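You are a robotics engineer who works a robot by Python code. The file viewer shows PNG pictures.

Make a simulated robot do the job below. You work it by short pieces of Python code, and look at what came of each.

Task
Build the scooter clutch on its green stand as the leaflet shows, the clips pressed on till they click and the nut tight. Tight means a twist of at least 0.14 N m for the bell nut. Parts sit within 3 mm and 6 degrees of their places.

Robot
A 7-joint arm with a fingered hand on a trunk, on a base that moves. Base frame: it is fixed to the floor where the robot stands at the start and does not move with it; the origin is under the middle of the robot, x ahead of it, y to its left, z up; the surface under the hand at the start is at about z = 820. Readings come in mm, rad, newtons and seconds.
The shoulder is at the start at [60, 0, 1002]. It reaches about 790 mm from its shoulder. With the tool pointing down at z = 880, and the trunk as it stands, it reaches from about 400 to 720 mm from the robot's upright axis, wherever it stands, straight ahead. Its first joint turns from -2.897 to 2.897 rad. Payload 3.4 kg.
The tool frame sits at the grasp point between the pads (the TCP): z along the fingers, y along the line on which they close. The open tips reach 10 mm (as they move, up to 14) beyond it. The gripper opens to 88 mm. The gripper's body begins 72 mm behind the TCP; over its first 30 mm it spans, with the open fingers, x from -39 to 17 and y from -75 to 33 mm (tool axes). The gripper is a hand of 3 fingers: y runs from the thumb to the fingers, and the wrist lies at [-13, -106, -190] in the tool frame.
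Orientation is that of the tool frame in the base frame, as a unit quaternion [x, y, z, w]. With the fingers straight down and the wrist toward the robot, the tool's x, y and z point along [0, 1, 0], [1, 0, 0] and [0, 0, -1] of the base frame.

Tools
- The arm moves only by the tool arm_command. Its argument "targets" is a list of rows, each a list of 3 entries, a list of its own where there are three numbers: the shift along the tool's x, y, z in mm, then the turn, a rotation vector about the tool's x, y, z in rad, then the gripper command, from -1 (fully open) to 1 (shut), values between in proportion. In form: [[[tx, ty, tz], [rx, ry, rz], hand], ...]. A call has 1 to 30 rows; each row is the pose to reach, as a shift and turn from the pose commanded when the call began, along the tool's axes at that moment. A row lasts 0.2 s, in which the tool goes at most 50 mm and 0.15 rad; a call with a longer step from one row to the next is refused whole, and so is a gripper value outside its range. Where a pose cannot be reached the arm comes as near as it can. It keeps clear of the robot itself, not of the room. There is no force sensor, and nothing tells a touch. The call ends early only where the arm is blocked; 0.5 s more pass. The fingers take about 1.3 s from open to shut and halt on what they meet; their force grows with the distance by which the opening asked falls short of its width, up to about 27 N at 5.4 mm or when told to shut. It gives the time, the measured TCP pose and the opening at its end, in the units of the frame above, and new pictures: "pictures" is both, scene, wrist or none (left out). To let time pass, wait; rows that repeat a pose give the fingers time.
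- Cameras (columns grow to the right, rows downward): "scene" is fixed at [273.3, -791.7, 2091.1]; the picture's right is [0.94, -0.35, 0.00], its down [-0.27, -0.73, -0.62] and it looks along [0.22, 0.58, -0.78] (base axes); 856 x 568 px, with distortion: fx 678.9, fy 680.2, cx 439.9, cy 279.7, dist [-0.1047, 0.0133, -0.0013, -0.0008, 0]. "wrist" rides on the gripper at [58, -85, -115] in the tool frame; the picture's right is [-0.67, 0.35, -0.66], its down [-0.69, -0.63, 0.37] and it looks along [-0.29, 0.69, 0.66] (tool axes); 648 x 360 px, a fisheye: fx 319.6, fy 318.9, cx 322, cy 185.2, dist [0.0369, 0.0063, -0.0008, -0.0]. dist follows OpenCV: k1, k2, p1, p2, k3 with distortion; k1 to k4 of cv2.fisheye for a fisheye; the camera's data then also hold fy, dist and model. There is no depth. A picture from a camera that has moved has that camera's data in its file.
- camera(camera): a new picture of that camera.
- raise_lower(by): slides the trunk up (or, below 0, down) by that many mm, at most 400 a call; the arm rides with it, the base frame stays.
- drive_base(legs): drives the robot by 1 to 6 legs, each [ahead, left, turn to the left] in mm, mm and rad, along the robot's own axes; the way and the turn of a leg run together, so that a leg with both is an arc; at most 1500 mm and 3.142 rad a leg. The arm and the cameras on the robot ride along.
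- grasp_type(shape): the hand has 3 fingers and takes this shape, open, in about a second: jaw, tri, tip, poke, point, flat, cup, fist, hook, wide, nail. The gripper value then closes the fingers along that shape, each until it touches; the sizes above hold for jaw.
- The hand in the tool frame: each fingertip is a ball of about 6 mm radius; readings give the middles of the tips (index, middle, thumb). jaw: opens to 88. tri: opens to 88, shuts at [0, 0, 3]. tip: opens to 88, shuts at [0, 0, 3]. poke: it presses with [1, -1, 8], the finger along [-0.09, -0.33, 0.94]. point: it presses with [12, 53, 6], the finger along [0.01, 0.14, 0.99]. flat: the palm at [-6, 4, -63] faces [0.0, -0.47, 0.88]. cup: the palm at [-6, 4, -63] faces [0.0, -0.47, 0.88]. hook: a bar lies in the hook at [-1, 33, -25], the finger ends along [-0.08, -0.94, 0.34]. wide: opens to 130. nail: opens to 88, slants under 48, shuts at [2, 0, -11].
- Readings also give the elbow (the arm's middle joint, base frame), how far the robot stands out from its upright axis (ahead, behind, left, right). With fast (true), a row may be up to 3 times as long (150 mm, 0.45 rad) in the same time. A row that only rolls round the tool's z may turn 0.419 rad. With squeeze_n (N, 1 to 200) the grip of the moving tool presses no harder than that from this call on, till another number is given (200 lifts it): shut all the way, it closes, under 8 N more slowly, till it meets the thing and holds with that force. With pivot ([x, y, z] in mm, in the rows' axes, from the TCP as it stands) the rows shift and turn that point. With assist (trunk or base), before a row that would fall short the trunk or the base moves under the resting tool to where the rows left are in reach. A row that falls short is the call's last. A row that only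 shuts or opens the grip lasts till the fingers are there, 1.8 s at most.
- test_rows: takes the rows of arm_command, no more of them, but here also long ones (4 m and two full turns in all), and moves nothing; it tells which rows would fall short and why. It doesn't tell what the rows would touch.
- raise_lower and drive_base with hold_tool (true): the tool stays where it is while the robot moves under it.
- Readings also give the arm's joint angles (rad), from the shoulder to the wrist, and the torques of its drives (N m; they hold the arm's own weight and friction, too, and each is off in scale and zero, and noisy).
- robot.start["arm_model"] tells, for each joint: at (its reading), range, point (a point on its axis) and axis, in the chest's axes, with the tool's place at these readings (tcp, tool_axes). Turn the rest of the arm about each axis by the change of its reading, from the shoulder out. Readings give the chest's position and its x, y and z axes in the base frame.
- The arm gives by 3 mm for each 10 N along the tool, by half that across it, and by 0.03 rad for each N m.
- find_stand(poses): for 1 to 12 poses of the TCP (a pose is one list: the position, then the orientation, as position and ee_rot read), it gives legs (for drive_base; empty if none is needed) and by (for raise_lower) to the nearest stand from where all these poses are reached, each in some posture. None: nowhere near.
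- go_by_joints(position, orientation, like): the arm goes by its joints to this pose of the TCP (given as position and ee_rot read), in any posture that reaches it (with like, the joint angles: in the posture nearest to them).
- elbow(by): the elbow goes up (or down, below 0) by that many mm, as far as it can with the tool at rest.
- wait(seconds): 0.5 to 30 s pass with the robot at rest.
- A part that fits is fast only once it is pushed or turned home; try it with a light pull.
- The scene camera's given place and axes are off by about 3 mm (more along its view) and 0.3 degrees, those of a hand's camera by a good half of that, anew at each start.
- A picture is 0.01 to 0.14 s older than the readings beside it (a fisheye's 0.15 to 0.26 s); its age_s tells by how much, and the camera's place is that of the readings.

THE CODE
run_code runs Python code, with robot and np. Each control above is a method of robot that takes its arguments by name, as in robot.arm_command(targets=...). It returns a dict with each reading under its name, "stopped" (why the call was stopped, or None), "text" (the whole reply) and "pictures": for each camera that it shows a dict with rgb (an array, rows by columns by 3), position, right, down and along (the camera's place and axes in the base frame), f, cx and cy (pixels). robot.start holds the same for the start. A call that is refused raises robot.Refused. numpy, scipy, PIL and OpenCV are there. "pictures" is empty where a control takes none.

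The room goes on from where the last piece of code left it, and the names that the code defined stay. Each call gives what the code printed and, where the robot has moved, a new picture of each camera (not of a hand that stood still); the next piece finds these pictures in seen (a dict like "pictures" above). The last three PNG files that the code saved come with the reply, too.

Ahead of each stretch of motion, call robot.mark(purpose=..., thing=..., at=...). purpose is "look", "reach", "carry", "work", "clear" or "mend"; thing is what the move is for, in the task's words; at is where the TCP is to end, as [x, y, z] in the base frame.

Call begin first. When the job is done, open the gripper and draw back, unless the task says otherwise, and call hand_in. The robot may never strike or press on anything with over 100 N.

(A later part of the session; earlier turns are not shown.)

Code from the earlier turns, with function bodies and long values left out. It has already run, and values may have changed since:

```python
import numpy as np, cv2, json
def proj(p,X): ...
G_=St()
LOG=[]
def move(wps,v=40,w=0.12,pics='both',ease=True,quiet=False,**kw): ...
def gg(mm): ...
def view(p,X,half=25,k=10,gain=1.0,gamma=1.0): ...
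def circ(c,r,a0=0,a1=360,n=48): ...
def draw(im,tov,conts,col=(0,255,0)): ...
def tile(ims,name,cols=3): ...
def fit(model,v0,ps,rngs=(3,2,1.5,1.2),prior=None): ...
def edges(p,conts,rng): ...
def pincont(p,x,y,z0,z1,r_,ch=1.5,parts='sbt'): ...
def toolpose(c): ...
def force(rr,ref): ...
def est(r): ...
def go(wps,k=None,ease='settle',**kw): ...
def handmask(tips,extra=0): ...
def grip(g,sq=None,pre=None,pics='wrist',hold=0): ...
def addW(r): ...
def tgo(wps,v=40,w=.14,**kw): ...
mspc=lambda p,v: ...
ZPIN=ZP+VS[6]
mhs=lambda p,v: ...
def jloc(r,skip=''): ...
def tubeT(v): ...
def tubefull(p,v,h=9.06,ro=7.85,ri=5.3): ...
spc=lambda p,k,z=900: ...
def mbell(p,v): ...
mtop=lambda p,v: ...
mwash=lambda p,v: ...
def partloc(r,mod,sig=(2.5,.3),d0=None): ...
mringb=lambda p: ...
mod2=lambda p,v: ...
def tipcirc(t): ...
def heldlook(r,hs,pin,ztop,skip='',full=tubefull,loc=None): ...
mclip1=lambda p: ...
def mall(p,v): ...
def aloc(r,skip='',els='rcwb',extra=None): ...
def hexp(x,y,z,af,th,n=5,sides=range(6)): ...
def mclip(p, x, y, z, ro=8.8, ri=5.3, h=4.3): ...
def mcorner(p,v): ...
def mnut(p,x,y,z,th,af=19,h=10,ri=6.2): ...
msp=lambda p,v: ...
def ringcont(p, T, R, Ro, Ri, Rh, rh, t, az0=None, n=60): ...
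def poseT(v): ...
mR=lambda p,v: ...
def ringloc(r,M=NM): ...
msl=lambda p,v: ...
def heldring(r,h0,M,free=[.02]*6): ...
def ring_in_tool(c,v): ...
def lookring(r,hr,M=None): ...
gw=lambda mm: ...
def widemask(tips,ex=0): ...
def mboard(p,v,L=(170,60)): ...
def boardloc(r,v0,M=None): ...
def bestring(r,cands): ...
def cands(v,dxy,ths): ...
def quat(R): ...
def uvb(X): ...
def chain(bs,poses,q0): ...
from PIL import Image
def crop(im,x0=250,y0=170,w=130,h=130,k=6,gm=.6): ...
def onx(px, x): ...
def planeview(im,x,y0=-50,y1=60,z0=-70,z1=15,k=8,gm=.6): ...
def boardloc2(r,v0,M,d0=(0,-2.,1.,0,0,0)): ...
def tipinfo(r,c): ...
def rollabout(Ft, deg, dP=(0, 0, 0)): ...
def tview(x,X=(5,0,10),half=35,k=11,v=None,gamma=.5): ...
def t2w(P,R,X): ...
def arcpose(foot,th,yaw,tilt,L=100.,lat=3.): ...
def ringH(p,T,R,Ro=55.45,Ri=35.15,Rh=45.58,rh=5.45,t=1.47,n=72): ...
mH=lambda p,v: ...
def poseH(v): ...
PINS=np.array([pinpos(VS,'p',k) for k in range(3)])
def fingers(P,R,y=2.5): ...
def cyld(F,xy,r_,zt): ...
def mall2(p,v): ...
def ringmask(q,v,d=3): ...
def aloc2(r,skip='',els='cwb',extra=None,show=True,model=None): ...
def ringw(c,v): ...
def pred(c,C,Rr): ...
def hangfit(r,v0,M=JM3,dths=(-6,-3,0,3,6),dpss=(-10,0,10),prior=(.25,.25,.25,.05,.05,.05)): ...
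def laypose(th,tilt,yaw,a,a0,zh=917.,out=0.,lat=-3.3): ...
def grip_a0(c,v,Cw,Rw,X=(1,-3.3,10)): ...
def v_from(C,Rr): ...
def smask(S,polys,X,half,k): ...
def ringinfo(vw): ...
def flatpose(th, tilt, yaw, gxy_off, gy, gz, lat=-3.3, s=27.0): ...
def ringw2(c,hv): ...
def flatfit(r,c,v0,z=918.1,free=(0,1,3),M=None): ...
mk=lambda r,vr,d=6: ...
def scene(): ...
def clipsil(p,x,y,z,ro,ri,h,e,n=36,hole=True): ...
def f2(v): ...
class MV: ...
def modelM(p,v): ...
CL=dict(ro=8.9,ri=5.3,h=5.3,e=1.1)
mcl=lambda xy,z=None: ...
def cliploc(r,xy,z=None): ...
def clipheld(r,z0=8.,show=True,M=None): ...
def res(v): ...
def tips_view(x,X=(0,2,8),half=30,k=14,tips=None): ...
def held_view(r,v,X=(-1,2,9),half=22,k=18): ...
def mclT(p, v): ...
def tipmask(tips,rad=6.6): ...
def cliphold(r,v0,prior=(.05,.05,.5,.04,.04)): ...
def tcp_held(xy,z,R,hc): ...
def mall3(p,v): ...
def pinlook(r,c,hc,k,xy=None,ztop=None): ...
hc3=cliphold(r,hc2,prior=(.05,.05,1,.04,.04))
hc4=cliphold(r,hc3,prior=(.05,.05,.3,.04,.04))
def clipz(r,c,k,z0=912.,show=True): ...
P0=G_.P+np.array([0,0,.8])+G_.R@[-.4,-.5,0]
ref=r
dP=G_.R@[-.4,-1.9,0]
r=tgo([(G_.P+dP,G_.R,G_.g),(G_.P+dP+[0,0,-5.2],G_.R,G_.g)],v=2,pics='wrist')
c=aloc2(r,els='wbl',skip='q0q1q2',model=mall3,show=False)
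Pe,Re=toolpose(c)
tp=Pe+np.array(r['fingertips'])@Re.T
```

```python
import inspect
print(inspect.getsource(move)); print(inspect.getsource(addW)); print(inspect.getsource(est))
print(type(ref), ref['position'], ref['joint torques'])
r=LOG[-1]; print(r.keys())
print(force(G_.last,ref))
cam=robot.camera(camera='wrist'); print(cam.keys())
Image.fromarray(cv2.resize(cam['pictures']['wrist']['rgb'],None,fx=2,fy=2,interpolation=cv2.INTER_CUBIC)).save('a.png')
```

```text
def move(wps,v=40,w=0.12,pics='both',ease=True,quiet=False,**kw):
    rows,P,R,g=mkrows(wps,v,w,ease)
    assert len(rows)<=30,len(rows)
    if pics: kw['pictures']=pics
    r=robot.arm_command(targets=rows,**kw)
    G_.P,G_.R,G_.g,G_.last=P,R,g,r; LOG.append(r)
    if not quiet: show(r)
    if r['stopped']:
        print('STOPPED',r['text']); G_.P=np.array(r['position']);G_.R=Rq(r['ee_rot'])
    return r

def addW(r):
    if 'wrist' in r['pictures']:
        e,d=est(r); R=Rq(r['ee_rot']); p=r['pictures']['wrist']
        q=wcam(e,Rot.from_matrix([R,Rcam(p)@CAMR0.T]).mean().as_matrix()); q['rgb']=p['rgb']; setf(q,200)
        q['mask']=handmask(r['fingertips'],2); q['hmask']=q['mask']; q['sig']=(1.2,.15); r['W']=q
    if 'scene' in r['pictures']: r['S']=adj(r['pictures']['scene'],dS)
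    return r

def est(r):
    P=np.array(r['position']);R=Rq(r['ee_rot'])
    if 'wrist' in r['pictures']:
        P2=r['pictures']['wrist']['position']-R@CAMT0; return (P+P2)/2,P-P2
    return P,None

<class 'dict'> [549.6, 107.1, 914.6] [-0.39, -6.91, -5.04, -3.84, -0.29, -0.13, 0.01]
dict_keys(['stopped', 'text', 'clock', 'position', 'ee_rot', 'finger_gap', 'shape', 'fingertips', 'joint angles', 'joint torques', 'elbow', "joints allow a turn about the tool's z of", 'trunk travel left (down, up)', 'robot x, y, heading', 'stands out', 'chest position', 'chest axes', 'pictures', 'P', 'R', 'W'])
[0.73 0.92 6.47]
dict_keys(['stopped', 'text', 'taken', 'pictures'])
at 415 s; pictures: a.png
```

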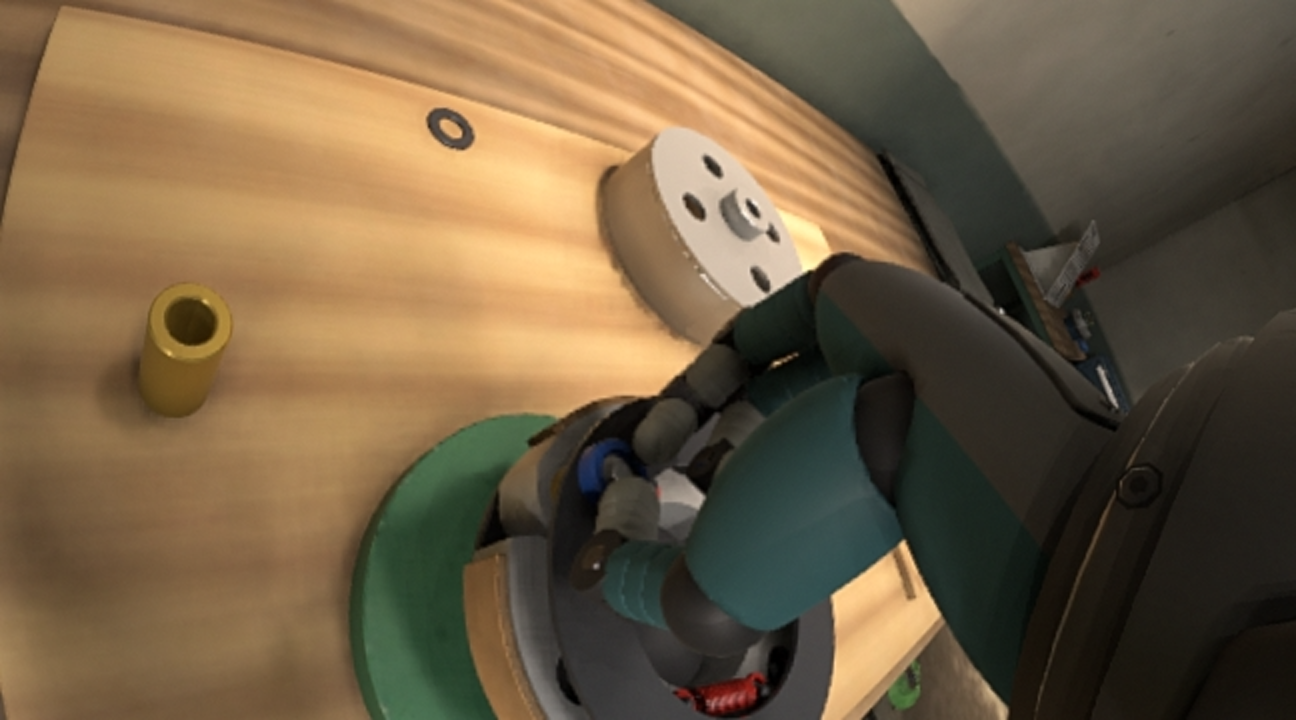

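```python
robot.mark(purpose='work',thing='blue clip on pivot pin: press till it clicks',at=(G_.P+[0,0,-3.5]).round(1).tolist())
r=go([(G_.P+[0,0,-3.5],G_.R,G_.g)],v=2,k=0,pics='wrist')
print(force(r,ref), r['position'])
c=aloc2(r,skip='q0',model=mall3); clipz(r,c,0)
```

```text
t 416.3 aim [547.95 107.17 907.54] est-aim [ 0.19 -0.91  5.4 ] rerr [-0.06 -0.26 -0.14] gap 9.1 None
   tips [[2.2, 9.9, -10.8], [-7.1, -2.8, -40.0], [1.6, -10.4, -11.7]] q [-1.569, 0.562, -1.223, 1.936, -0.22, 0.801, 1.45] tau [-0.49, -5.19, 0.25, 1.02, 0.86, 0.51, -0.42]
[ 2.42  0.62 16.06] [547.9, 106.6, 913.2]
loc [ 2.22  1.3  -1.67 -0.04 -0.06 -0.31] [0.3] [549.96 107.18 911.39]
clip on pin [0.66 0.8 ] bottom z 912.65 sc 14.2
at 416 s; pictures: scene, wrist, a.png, b.png
```

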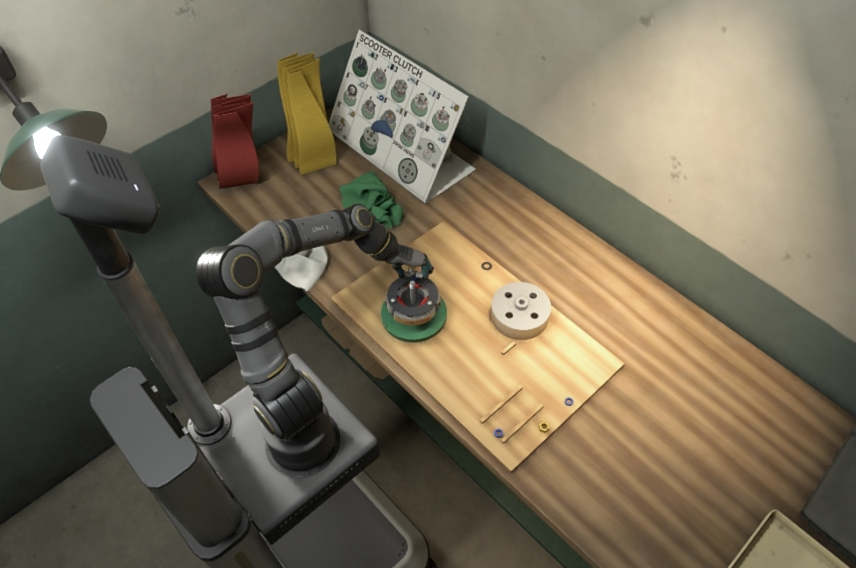

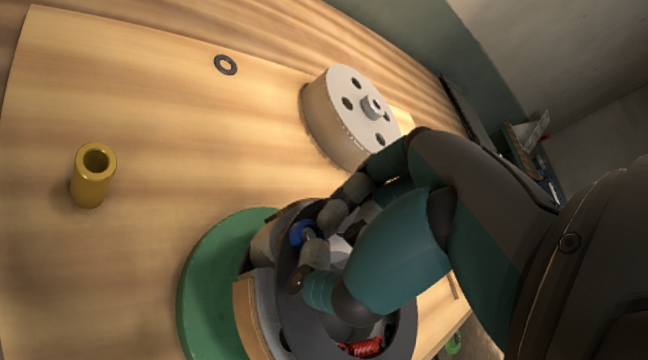

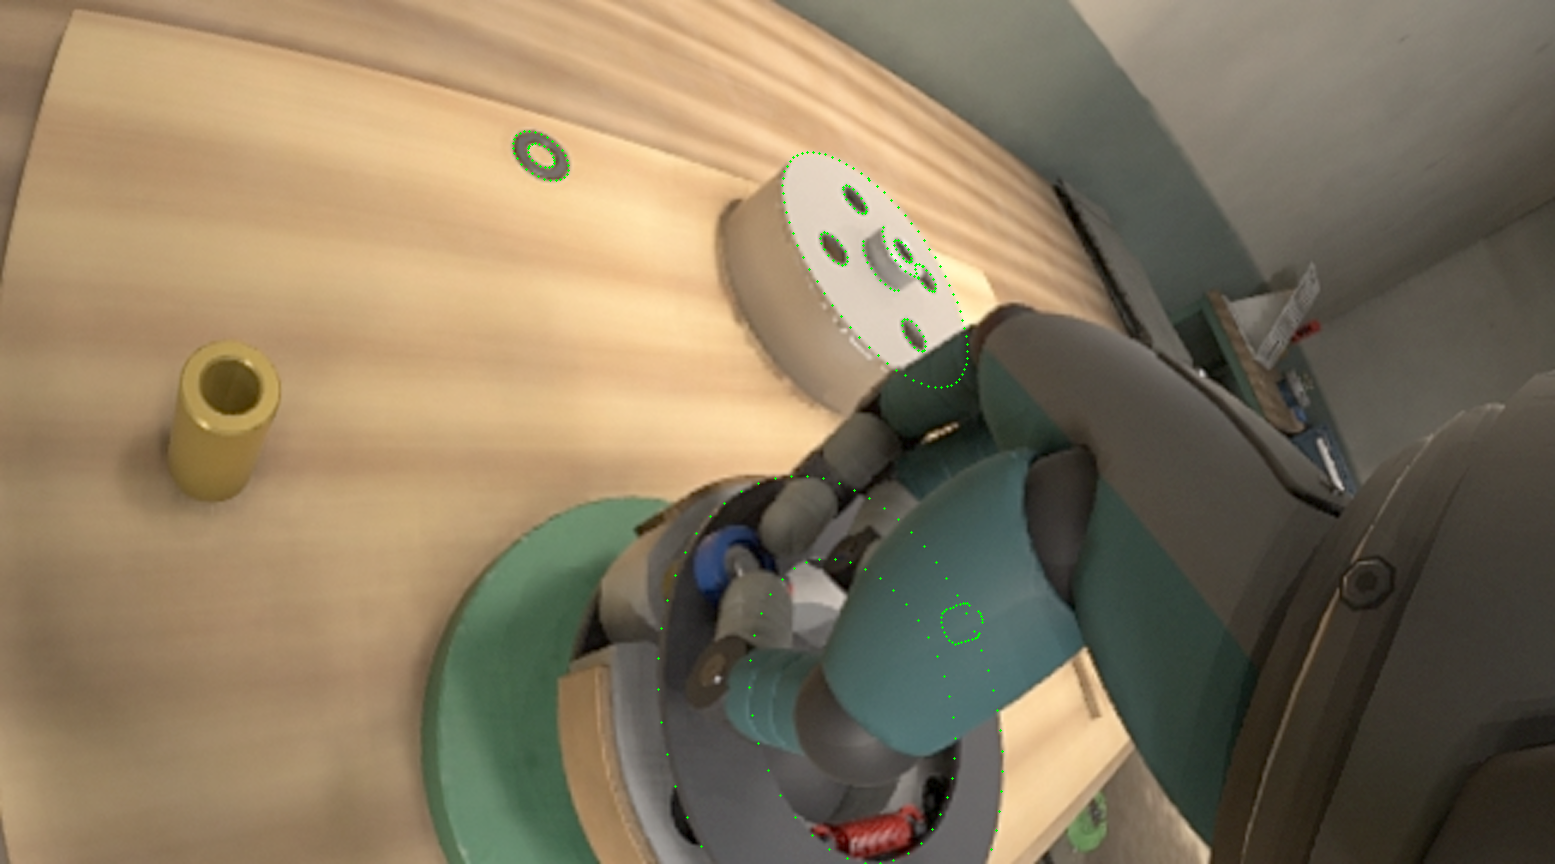

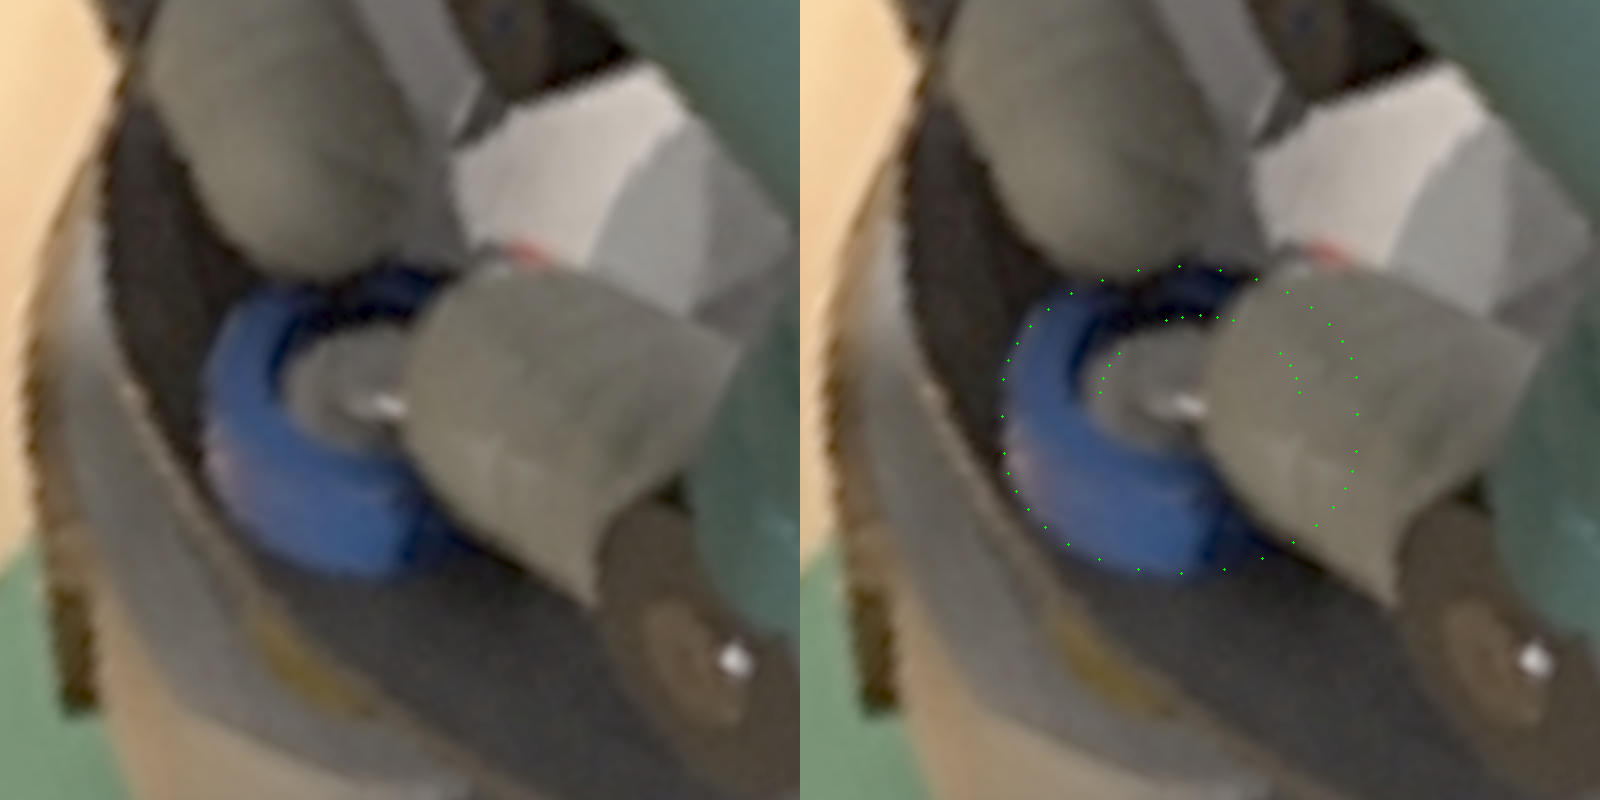

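```python
r=go([(G_.P+[0,0,-3.5],G_.R,G_.g)],v=2,k=0,pics='wrist')
print(force(r,ref), r['position'])
c=aloc2(r,skip='q0',model=mall3,show=False); clipz(r,c,0)
```

```text
t 417.4 aim [547.95 107.17 904.04] est-aim [-0.68 -0.01  8.63] rerr [ 0.2  -0.23 -0.13] gap 9.6 None
   tips [[2.2, 9.9, -10.8], [-7.1, -2.8, -40.0], [2.1, -10.4, -12.3]] q [-1.566, 0.565, -1.22, 1.934, -0.218, 0.799, 1.452] tau [-0.42, -3.01, 3.82, 2.7, 1.58, 0.36, -0.49]
[ 1.41 -1.14 26.55] [547.6, 106.9, 913.0]
loc [ 2.93  0.69 -1.61 -0.08 -0.18 -0.37] [0.28] [549.95 107.31 911.38]
clip on pin [0.71 0.74] bottom z 912.46 sc 14.4
at 417 s; pictures: scene, wrist, b.png
```

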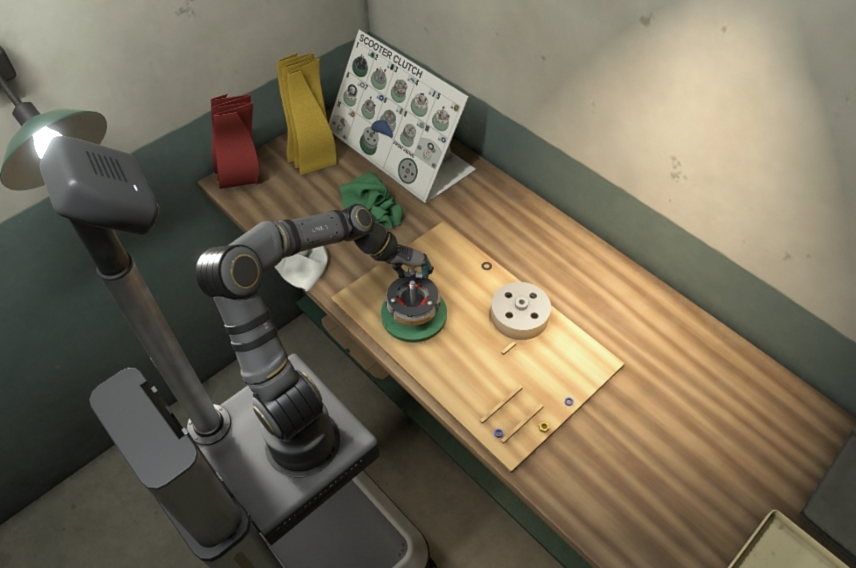

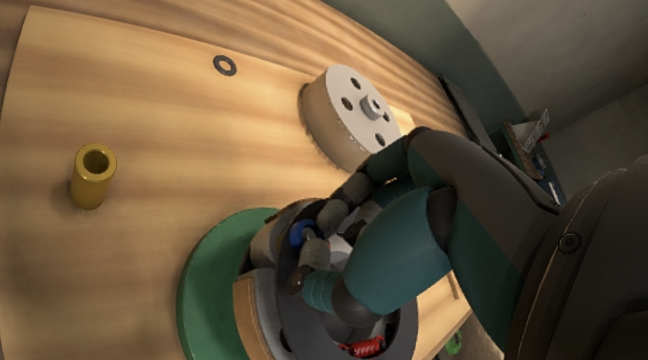

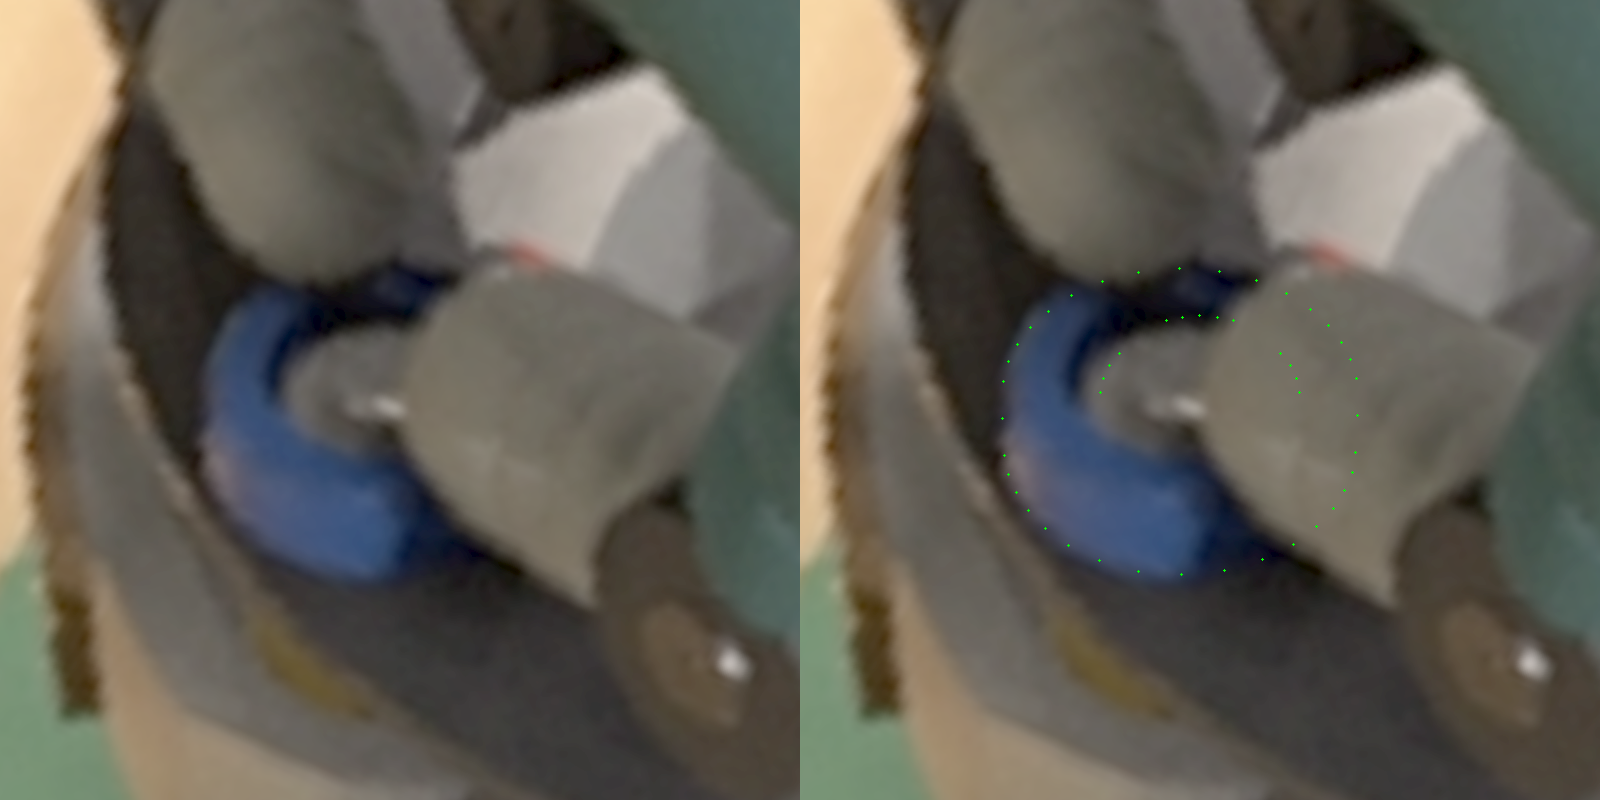

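```python
Pe,Re=toolpose(c)
for nm,t in zip('IMT',r['fingertips']):
    X=Pe+Re@np.array(t); d=X[:2]-PINS[0]; print(nm,X,d,np.linalg.norm(d))
for i,l in enumerate(LOG[-16:]): print(len(LOG)-16+i,l['clock'],l['position'],l['finger_gap'],l['fingertips'], 'W' in l, force(l,ref))
```

```text
I [559.06 105.13 922.86] [ 8.81 -5.12] 10.189963261152858
M [541.68 103.35 951.06] [-8.57 -6.91] 11.011367633153425
T [540.84 114.2  922.93] [-9.42  3.94] 10.208788897946308
209 390.6 [520.0, 178.1, 834.3] 29.2 [[0.2, 21.7, -10.4], [-7.5, -3.6, -40.4], [1.5, -22.1, -11.9]] True [ 0.88  0.4  -3.11]
210 391.6 [519.5, 178.5, 827.1] 28.6 [[1.1, 19.9, -9.7], [-7.4, -3.5, -39.3], [1.5, -22.1, -11.9]] True [ 0.72  0.47 -2.25]
211 393.0 [520.1, 178.4, 828.1] 13.6 [[3.7, 10.3, -10.5], [-8.2, -2.7, -40.9], [1.8, -15.3, -12.3]] True [ 0.63  0.4  -1.93]
212 394.2 [521.2, 179.9, 840.7] 11.2 [[3.7, 10.3, -10.5], [-7.0, -2.8, -46.8], [1.0, -15.4, -10.7]] True [ 1.38  0.59 -4.25]
213 397.2 [551.0, 104.9, 919.9] 0.0 [[4.1, 2.2, -10.7], [-6.6, -2.5, -48.1], [1.5, -6.2, -11.8]] True [ 0.59 -0.8   0.15]
214 400.0 [527.1, 178.9, 832.1] 28.7 [[1.4, 20.7, -9.9], [-7.3, -3.8, -39.2], [0.6, -21.3, -10.9]] True [ 0.48  0.23 -2.15]
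215 401.3 [525.3, 182.1, 826.8] 29.2 [[1.4, 20.7, -9.9], [-7.3, -3.8, -39.2], [-0.2, -20.7, -11.9]] True [0.17 0.3  2.5 ]
216 402.9 [524.9, 182.2, 826.6] 12.1 [[2.6, 10.0, -10.1], [-7.7, -3.0, -44.1], [1.8, -14.2, -12.6]] True [-0.77  0.92  2.17]
217 404.1 [524.3, 183.2, 839.9] 11.4 [[2.0, 10.0, -11.0], [-7.0, -1.5, -47.8], [1.8, -14.2, -12.6]] True [ 0.89  0.51 -3.12]
218 406.9 [552.1, 105.9, 917.8] 11.4 [[2.0, 10.0, -11.0], [-7.0, -1.5, -47.8], [1.8, -14.2, -12.6]] True [-0.32 -0.35  0.91]
219 408.3 [550.3, 105.3, 910.0] 11.1 [[2.0, 10.0, -11.0], [-7.0, -1.5, -47.8], [1.8, -14.2, -12.6]] True [-0.85  1.18  0.94]
220 409.8 [551.2, 107.3, 907.6] 11.7 [[2.0, 10.0, -11.0], [-7.0, -1.5, -47.8], [1.1, -14.3, -11.6]] True [ 0.28 -1.01  5.32]
221 413.3 [549.6, 107.1, 914.6] 7.7 [[2.9, 10.5, -9.9], [-7.1, -2.8, -40.0], [2.7, -10.4, -10.4]] True [0. 0. 0.]
222 415.0 [547.6, 106.6, 913.1] 10.0 [[2.2, 9.9, -10.8], [-7.1, -2.8, -40.0], [2.0, -10.3, -11.8]] True [0.73 0.92 6.47]
223 416.3 [547.9, 106.6, 913.2] 9.1 [[2.2, 9.9, -10.8], [-7.1, -2.8, -40.0], [1.6, -10.4, -11.7]] True [ 2.42  0.62 16.06]
224 417.4 [547.6, 106.9, 913.0] 9.6 [[2.2, 9.9, -10.8], [-7.1, -2.8, -40.0], [2.1, -10.4, -12.3]] True [ 1.41 -1.14 26.55]
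at 417 s; pictures: none, as the robot has not moved
```

```python
print(CL)
ims=[]
for i in (213,218,219,220,221,222):
    l=LOG[i]; cc=aloc2(l,skip='q0' if i!=213 else '',model=mall3,show=False); l['c']=cc
    im,tov,_=view(cc,np.r_[PINS[0],914],half=17,k=15,gamma=.55)
    draw(im,tov,[circ(*PINS[0],910.8,4.95,n=24) if False else np.c_[PINS[0][0]+4.95*np.cos(np.linspace(0,6.283,25)),PINS[0][1]+4.95*np.sin(np.linspace(0,6.283,25)),np.full(25,z)] for z in (910.8,918.1)])
    ims.append(im)
tile(ims,'a.png',3)
```

```text
{'ro': 8.9, 'ri': 5.3, 'h': 5.3, 'e': 1.1}
loc [ 1.86  2.12 -2.03 -0.12 -0.2  -0.29] [0.24] [552.88 107.06 917.8 ]
loc [ 1.72  1.77 -1.73 -0.18 -0.13 -0.33] [0.32] [553.23 107.6  916.28]
loc [ 2.93  1.02 -0.7  -0.19 -0.16 -0.35] [0.28] [553.02 105.97 909.2 ]
loc [ 2.77  0.23 -2.11 -0.13 -0.12 -0.42] [0.29] [553.16 107.31 905.99]
loc [ 2.65  0.58 -1.73 -0.19 -0.14 -0.36] [0.28] [552.29 107.47 913.44]
loc [ 2.67  1.23 -1.52 -0.11 -0.12 -0.41] [0.32] [550.09 107.05 911.41]
at 417 s; pictures: a.png
```

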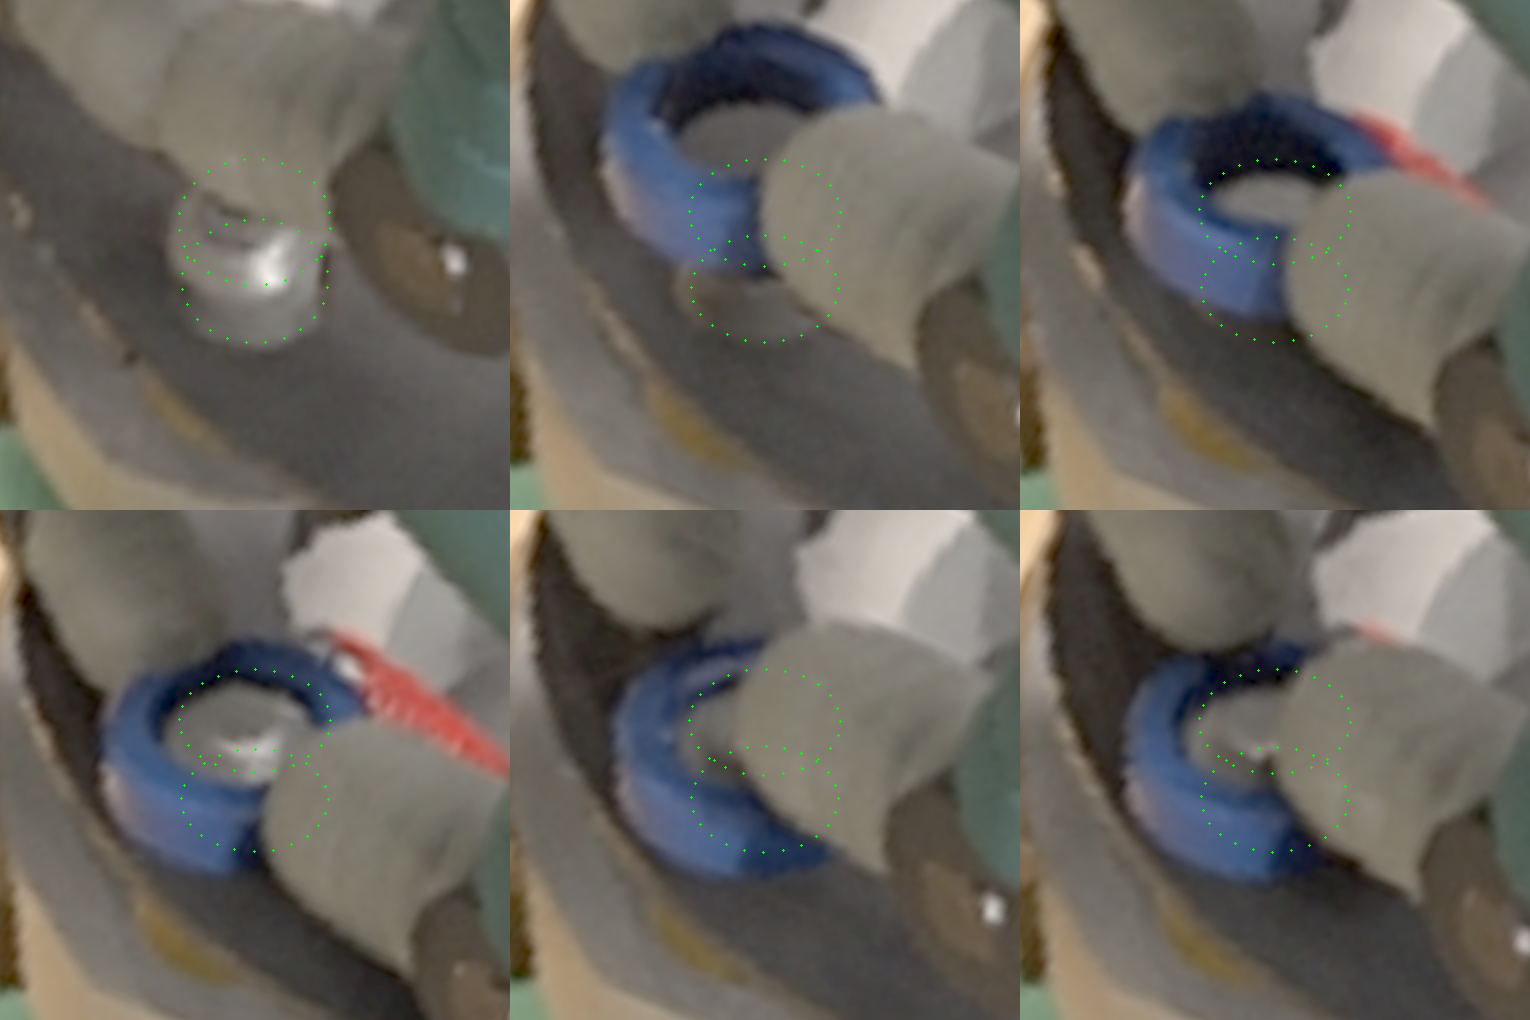

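```python
r=go([(G_.P+[0,0,-4],G_.R,G_.g)],v=2,k=0,pics='wrist')
print(force(r,ref), r['position'])
c=aloc2(r,skip='q0',model=mall3,show=False); clipz(r,c,0)
```

```text
t 419.0 aim [547.95 107.17 900.04] est-aim [-2.38  0.72  7.64] rerr [ 0.25 -0.33  0.13] gap 8.3 None
   tips [[4.5, 2.9, -14.6], [-6.5, -4.1, -41.9], [1.3, -7.3, -15.5]] q [-1.567, 0.574, -1.213, 1.943, -0.213, 0.785, 1.461] tau [1.62, -2.93, 1.07, 2.89, 0.96, 0.14, -0.34]
[-4.54  0.93 26.8 ] [545.1, 107.3, 908.2]
loc [ 2.24  1.1  -1.24 -0.1  -0.17 -0.45] [0.26] [547.39 108.34 906.77]
clip on pin [0.98 0.42] bottom z 911.95 sc 13.7
at 419 s; pictures: scene, wrist, b.png
```

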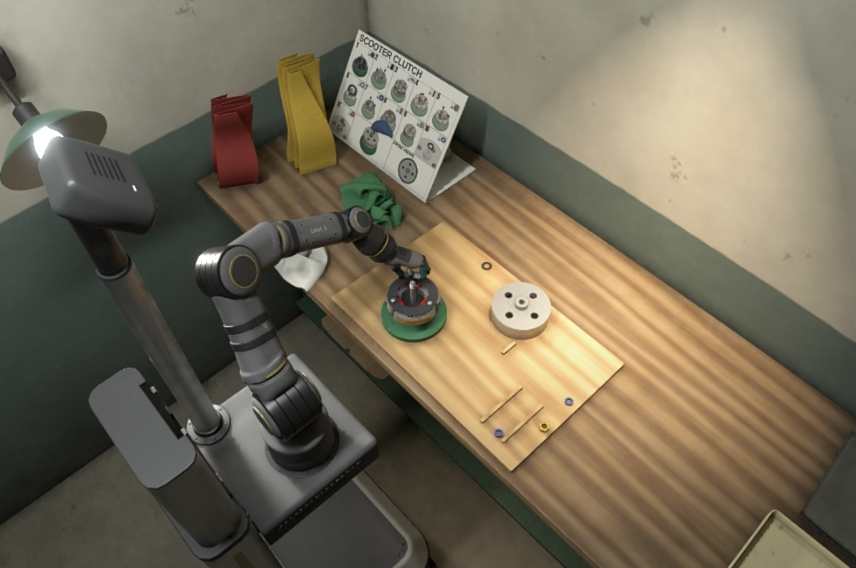

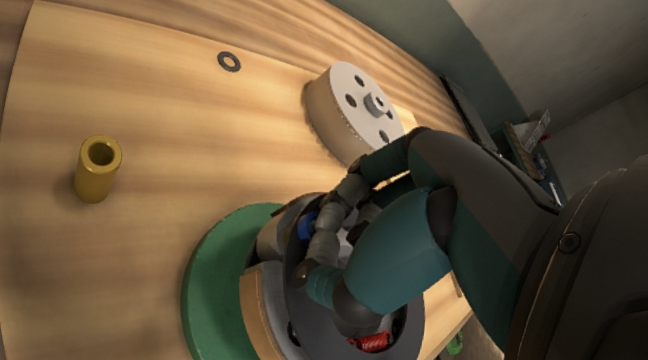

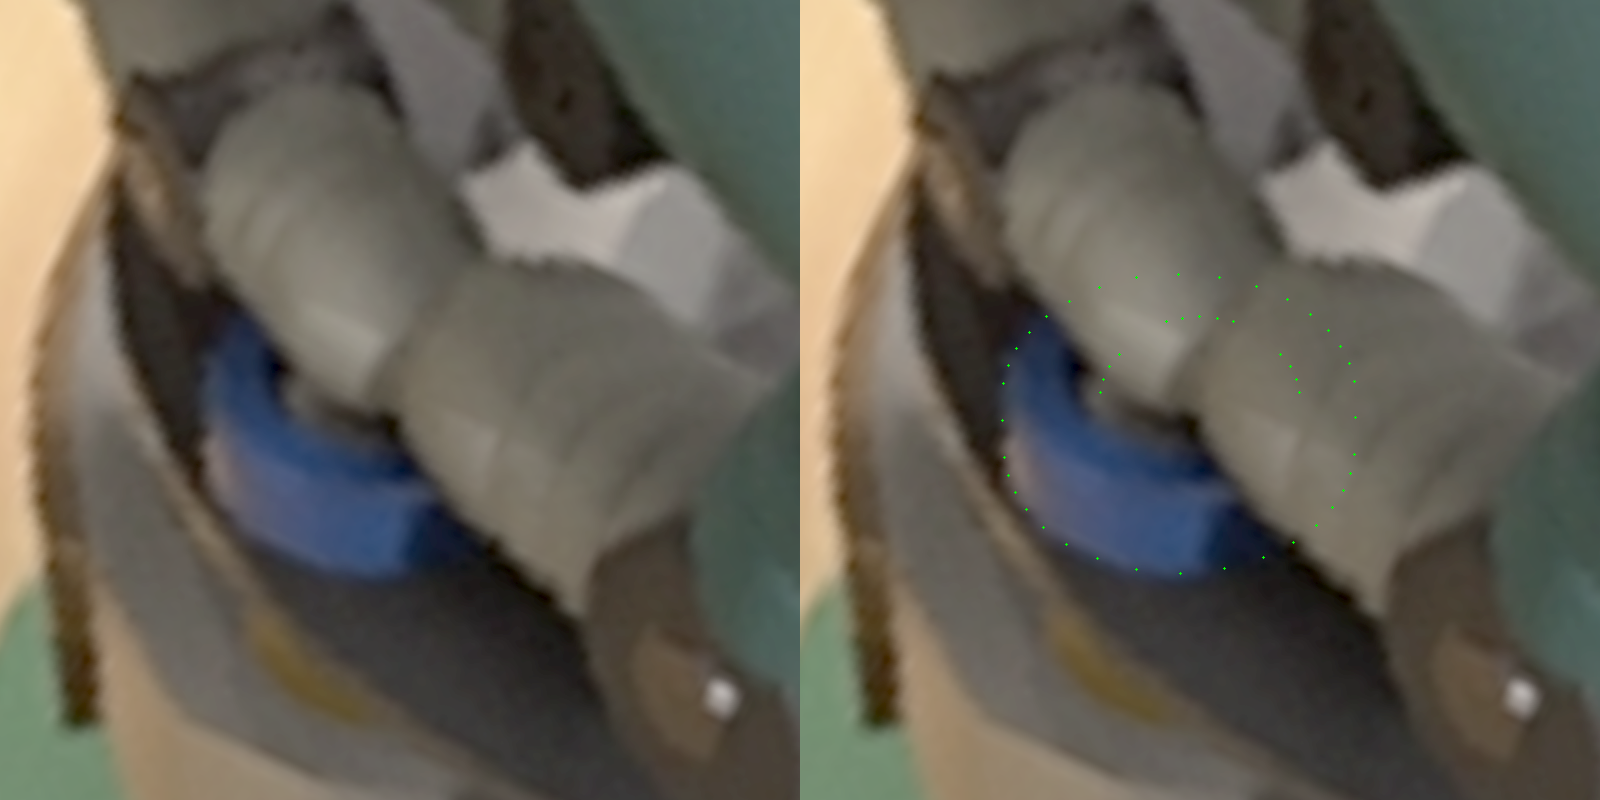

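```python
Pb=np.r_[G_.P[:2]+[1.3,.9],0]
robot.mark(purpose='work',thing='blue clip on pivot pin: check with a light pull',at=[float(Pb[0]),float(Pb[1]),907.])
r=go([(np.r_[G_.P[:2],915.5],G_.R,G_.g,6),(Pb+[0,0,916],G_.R,gg(27),2),(Pb+[0,0,915],G_.R,gg(27),.5),(Pb+[0,0,908],G_.R,gg(27),4)],v=6,k=0,pics='wrist')
print(force(r,ref), r['position'])
c=aloc2(r,skip='q0',model=mall3,show=False); clipz(r,c,0)
Pe,Re=toolpose(c); print('pin in tool',Re.T@(np.r_[PINS[0]+[.65,.37],915]-Pe))
```

```text
t 421.5 aim [549.25 108.07 908.  ] est-aim [ 0.07  0.78 -0.87] rerr [-0.15  0.1   0.01] gap 28.8 None
   tips [[0.9, 20.3, -9.9], [-7.1, -3.0, -40.0], [2.4, -20.5, -11.0]] q [-1.552, 0.574, -1.204, 1.932, -0.209, 0.796, 1.449] tau [-0.37, -6.97, -4.12, -3.11, -0.09, -0.02, -0.09]
[0.66 0.09 2.4 ] [549.2, 108.6, 907.0]
loc [ 3.2   0.74 -1.1  -0.17 -0.16 -0.47] [0.29] [552.07 108.81 906.48]
clip on pin [0.36 2.34] bottom z 914.03 sc 28.5
pin in tool [ 1.06 -1.29 -8.63]
at 422 s; pictures: scene, wrist, b.png
```

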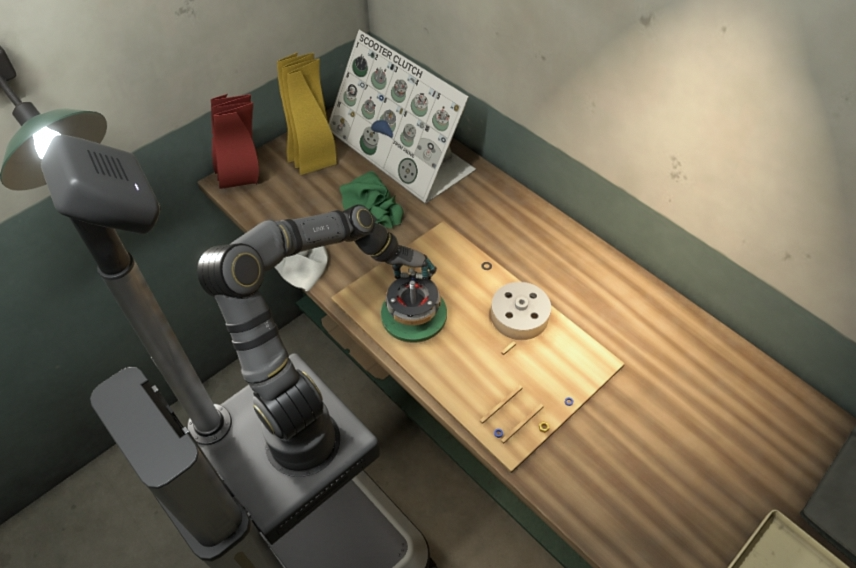

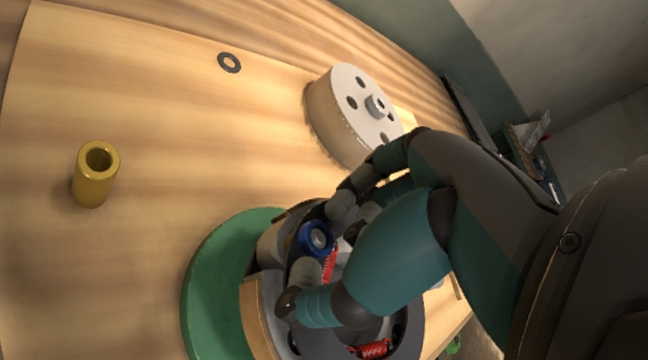

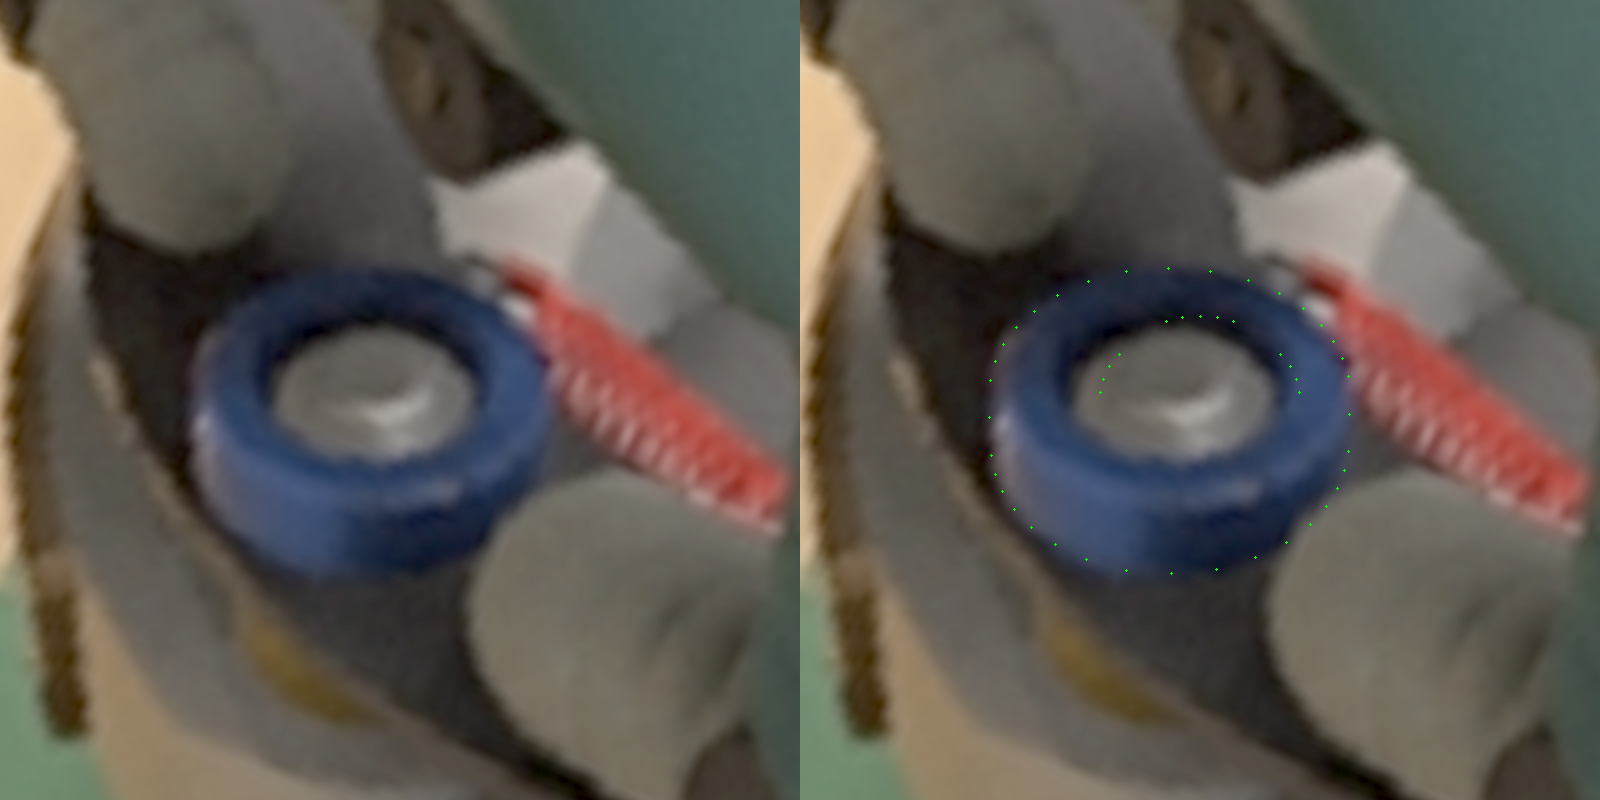

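```python
ref0=r
r1=grip(1,sq=8,pre=[-.3,-.9,-1.5],hold=1)
print(force(r1,ref), r1['position'])
c1=aloc2(r1,skip='q0',model=mall3,show=False); clipz(r1,c1,0); Image.open('b.png').save('a.png')
r=go([(G_.P+[0,0,3.5],G_.R,G_.g)],v=1.5,k=0,pics='wrist')
print(force(r,ref), r['position'])
c=aloc2(r,skip='q0',model=mall3,show=False); clipz(r,c,0)
```

```text
t 422.7 gap 17.9 tips [[2.8, 15.3, -9.7], [-7.1, -3.0, -40.0], [2.0, -14.4, -12.1]] None
[-0.86  0.72  4.81] [547.3, 109.3, 906.6]
loc [ 3.21  1.   -2.12 -0.2  -0.19 -0.49] [0.29] [550.83 108.54 905.26]
clip on pin [0.38 1.7 ] bottom z 912.93 sc 19.0
t 424.0 aim [548.95 107.17 910.  ] est-aim [-0.47  0.24 -0.97] rerr [-0.21  0.2  -0.05] gap 13.6 None
   tips [[1.5, 12.8, -11.2], [-7.4, -3.6, -46.6], [1.5, -12.1, -11.3]] q [-1.559, 0.569, -1.213, 1.936, -0.215, 0.798, 1.449] tau [-0.5, -7.71, -5.86, -4.38, -0.4, -0.11, 0.03]
[ 0.54  0.14 -2.74] [548.9, 107.8, 909.0]
loc [ 2.32  1.29 -2.57 -0.13 -0.23 -0.51] [0.28] [550.4  107.95 906.91]
clip on pin [0.1  1.82] bottom z 913.55 sc 18.0
at 424 s; pictures: scene, wrist, a.png, b.png
```

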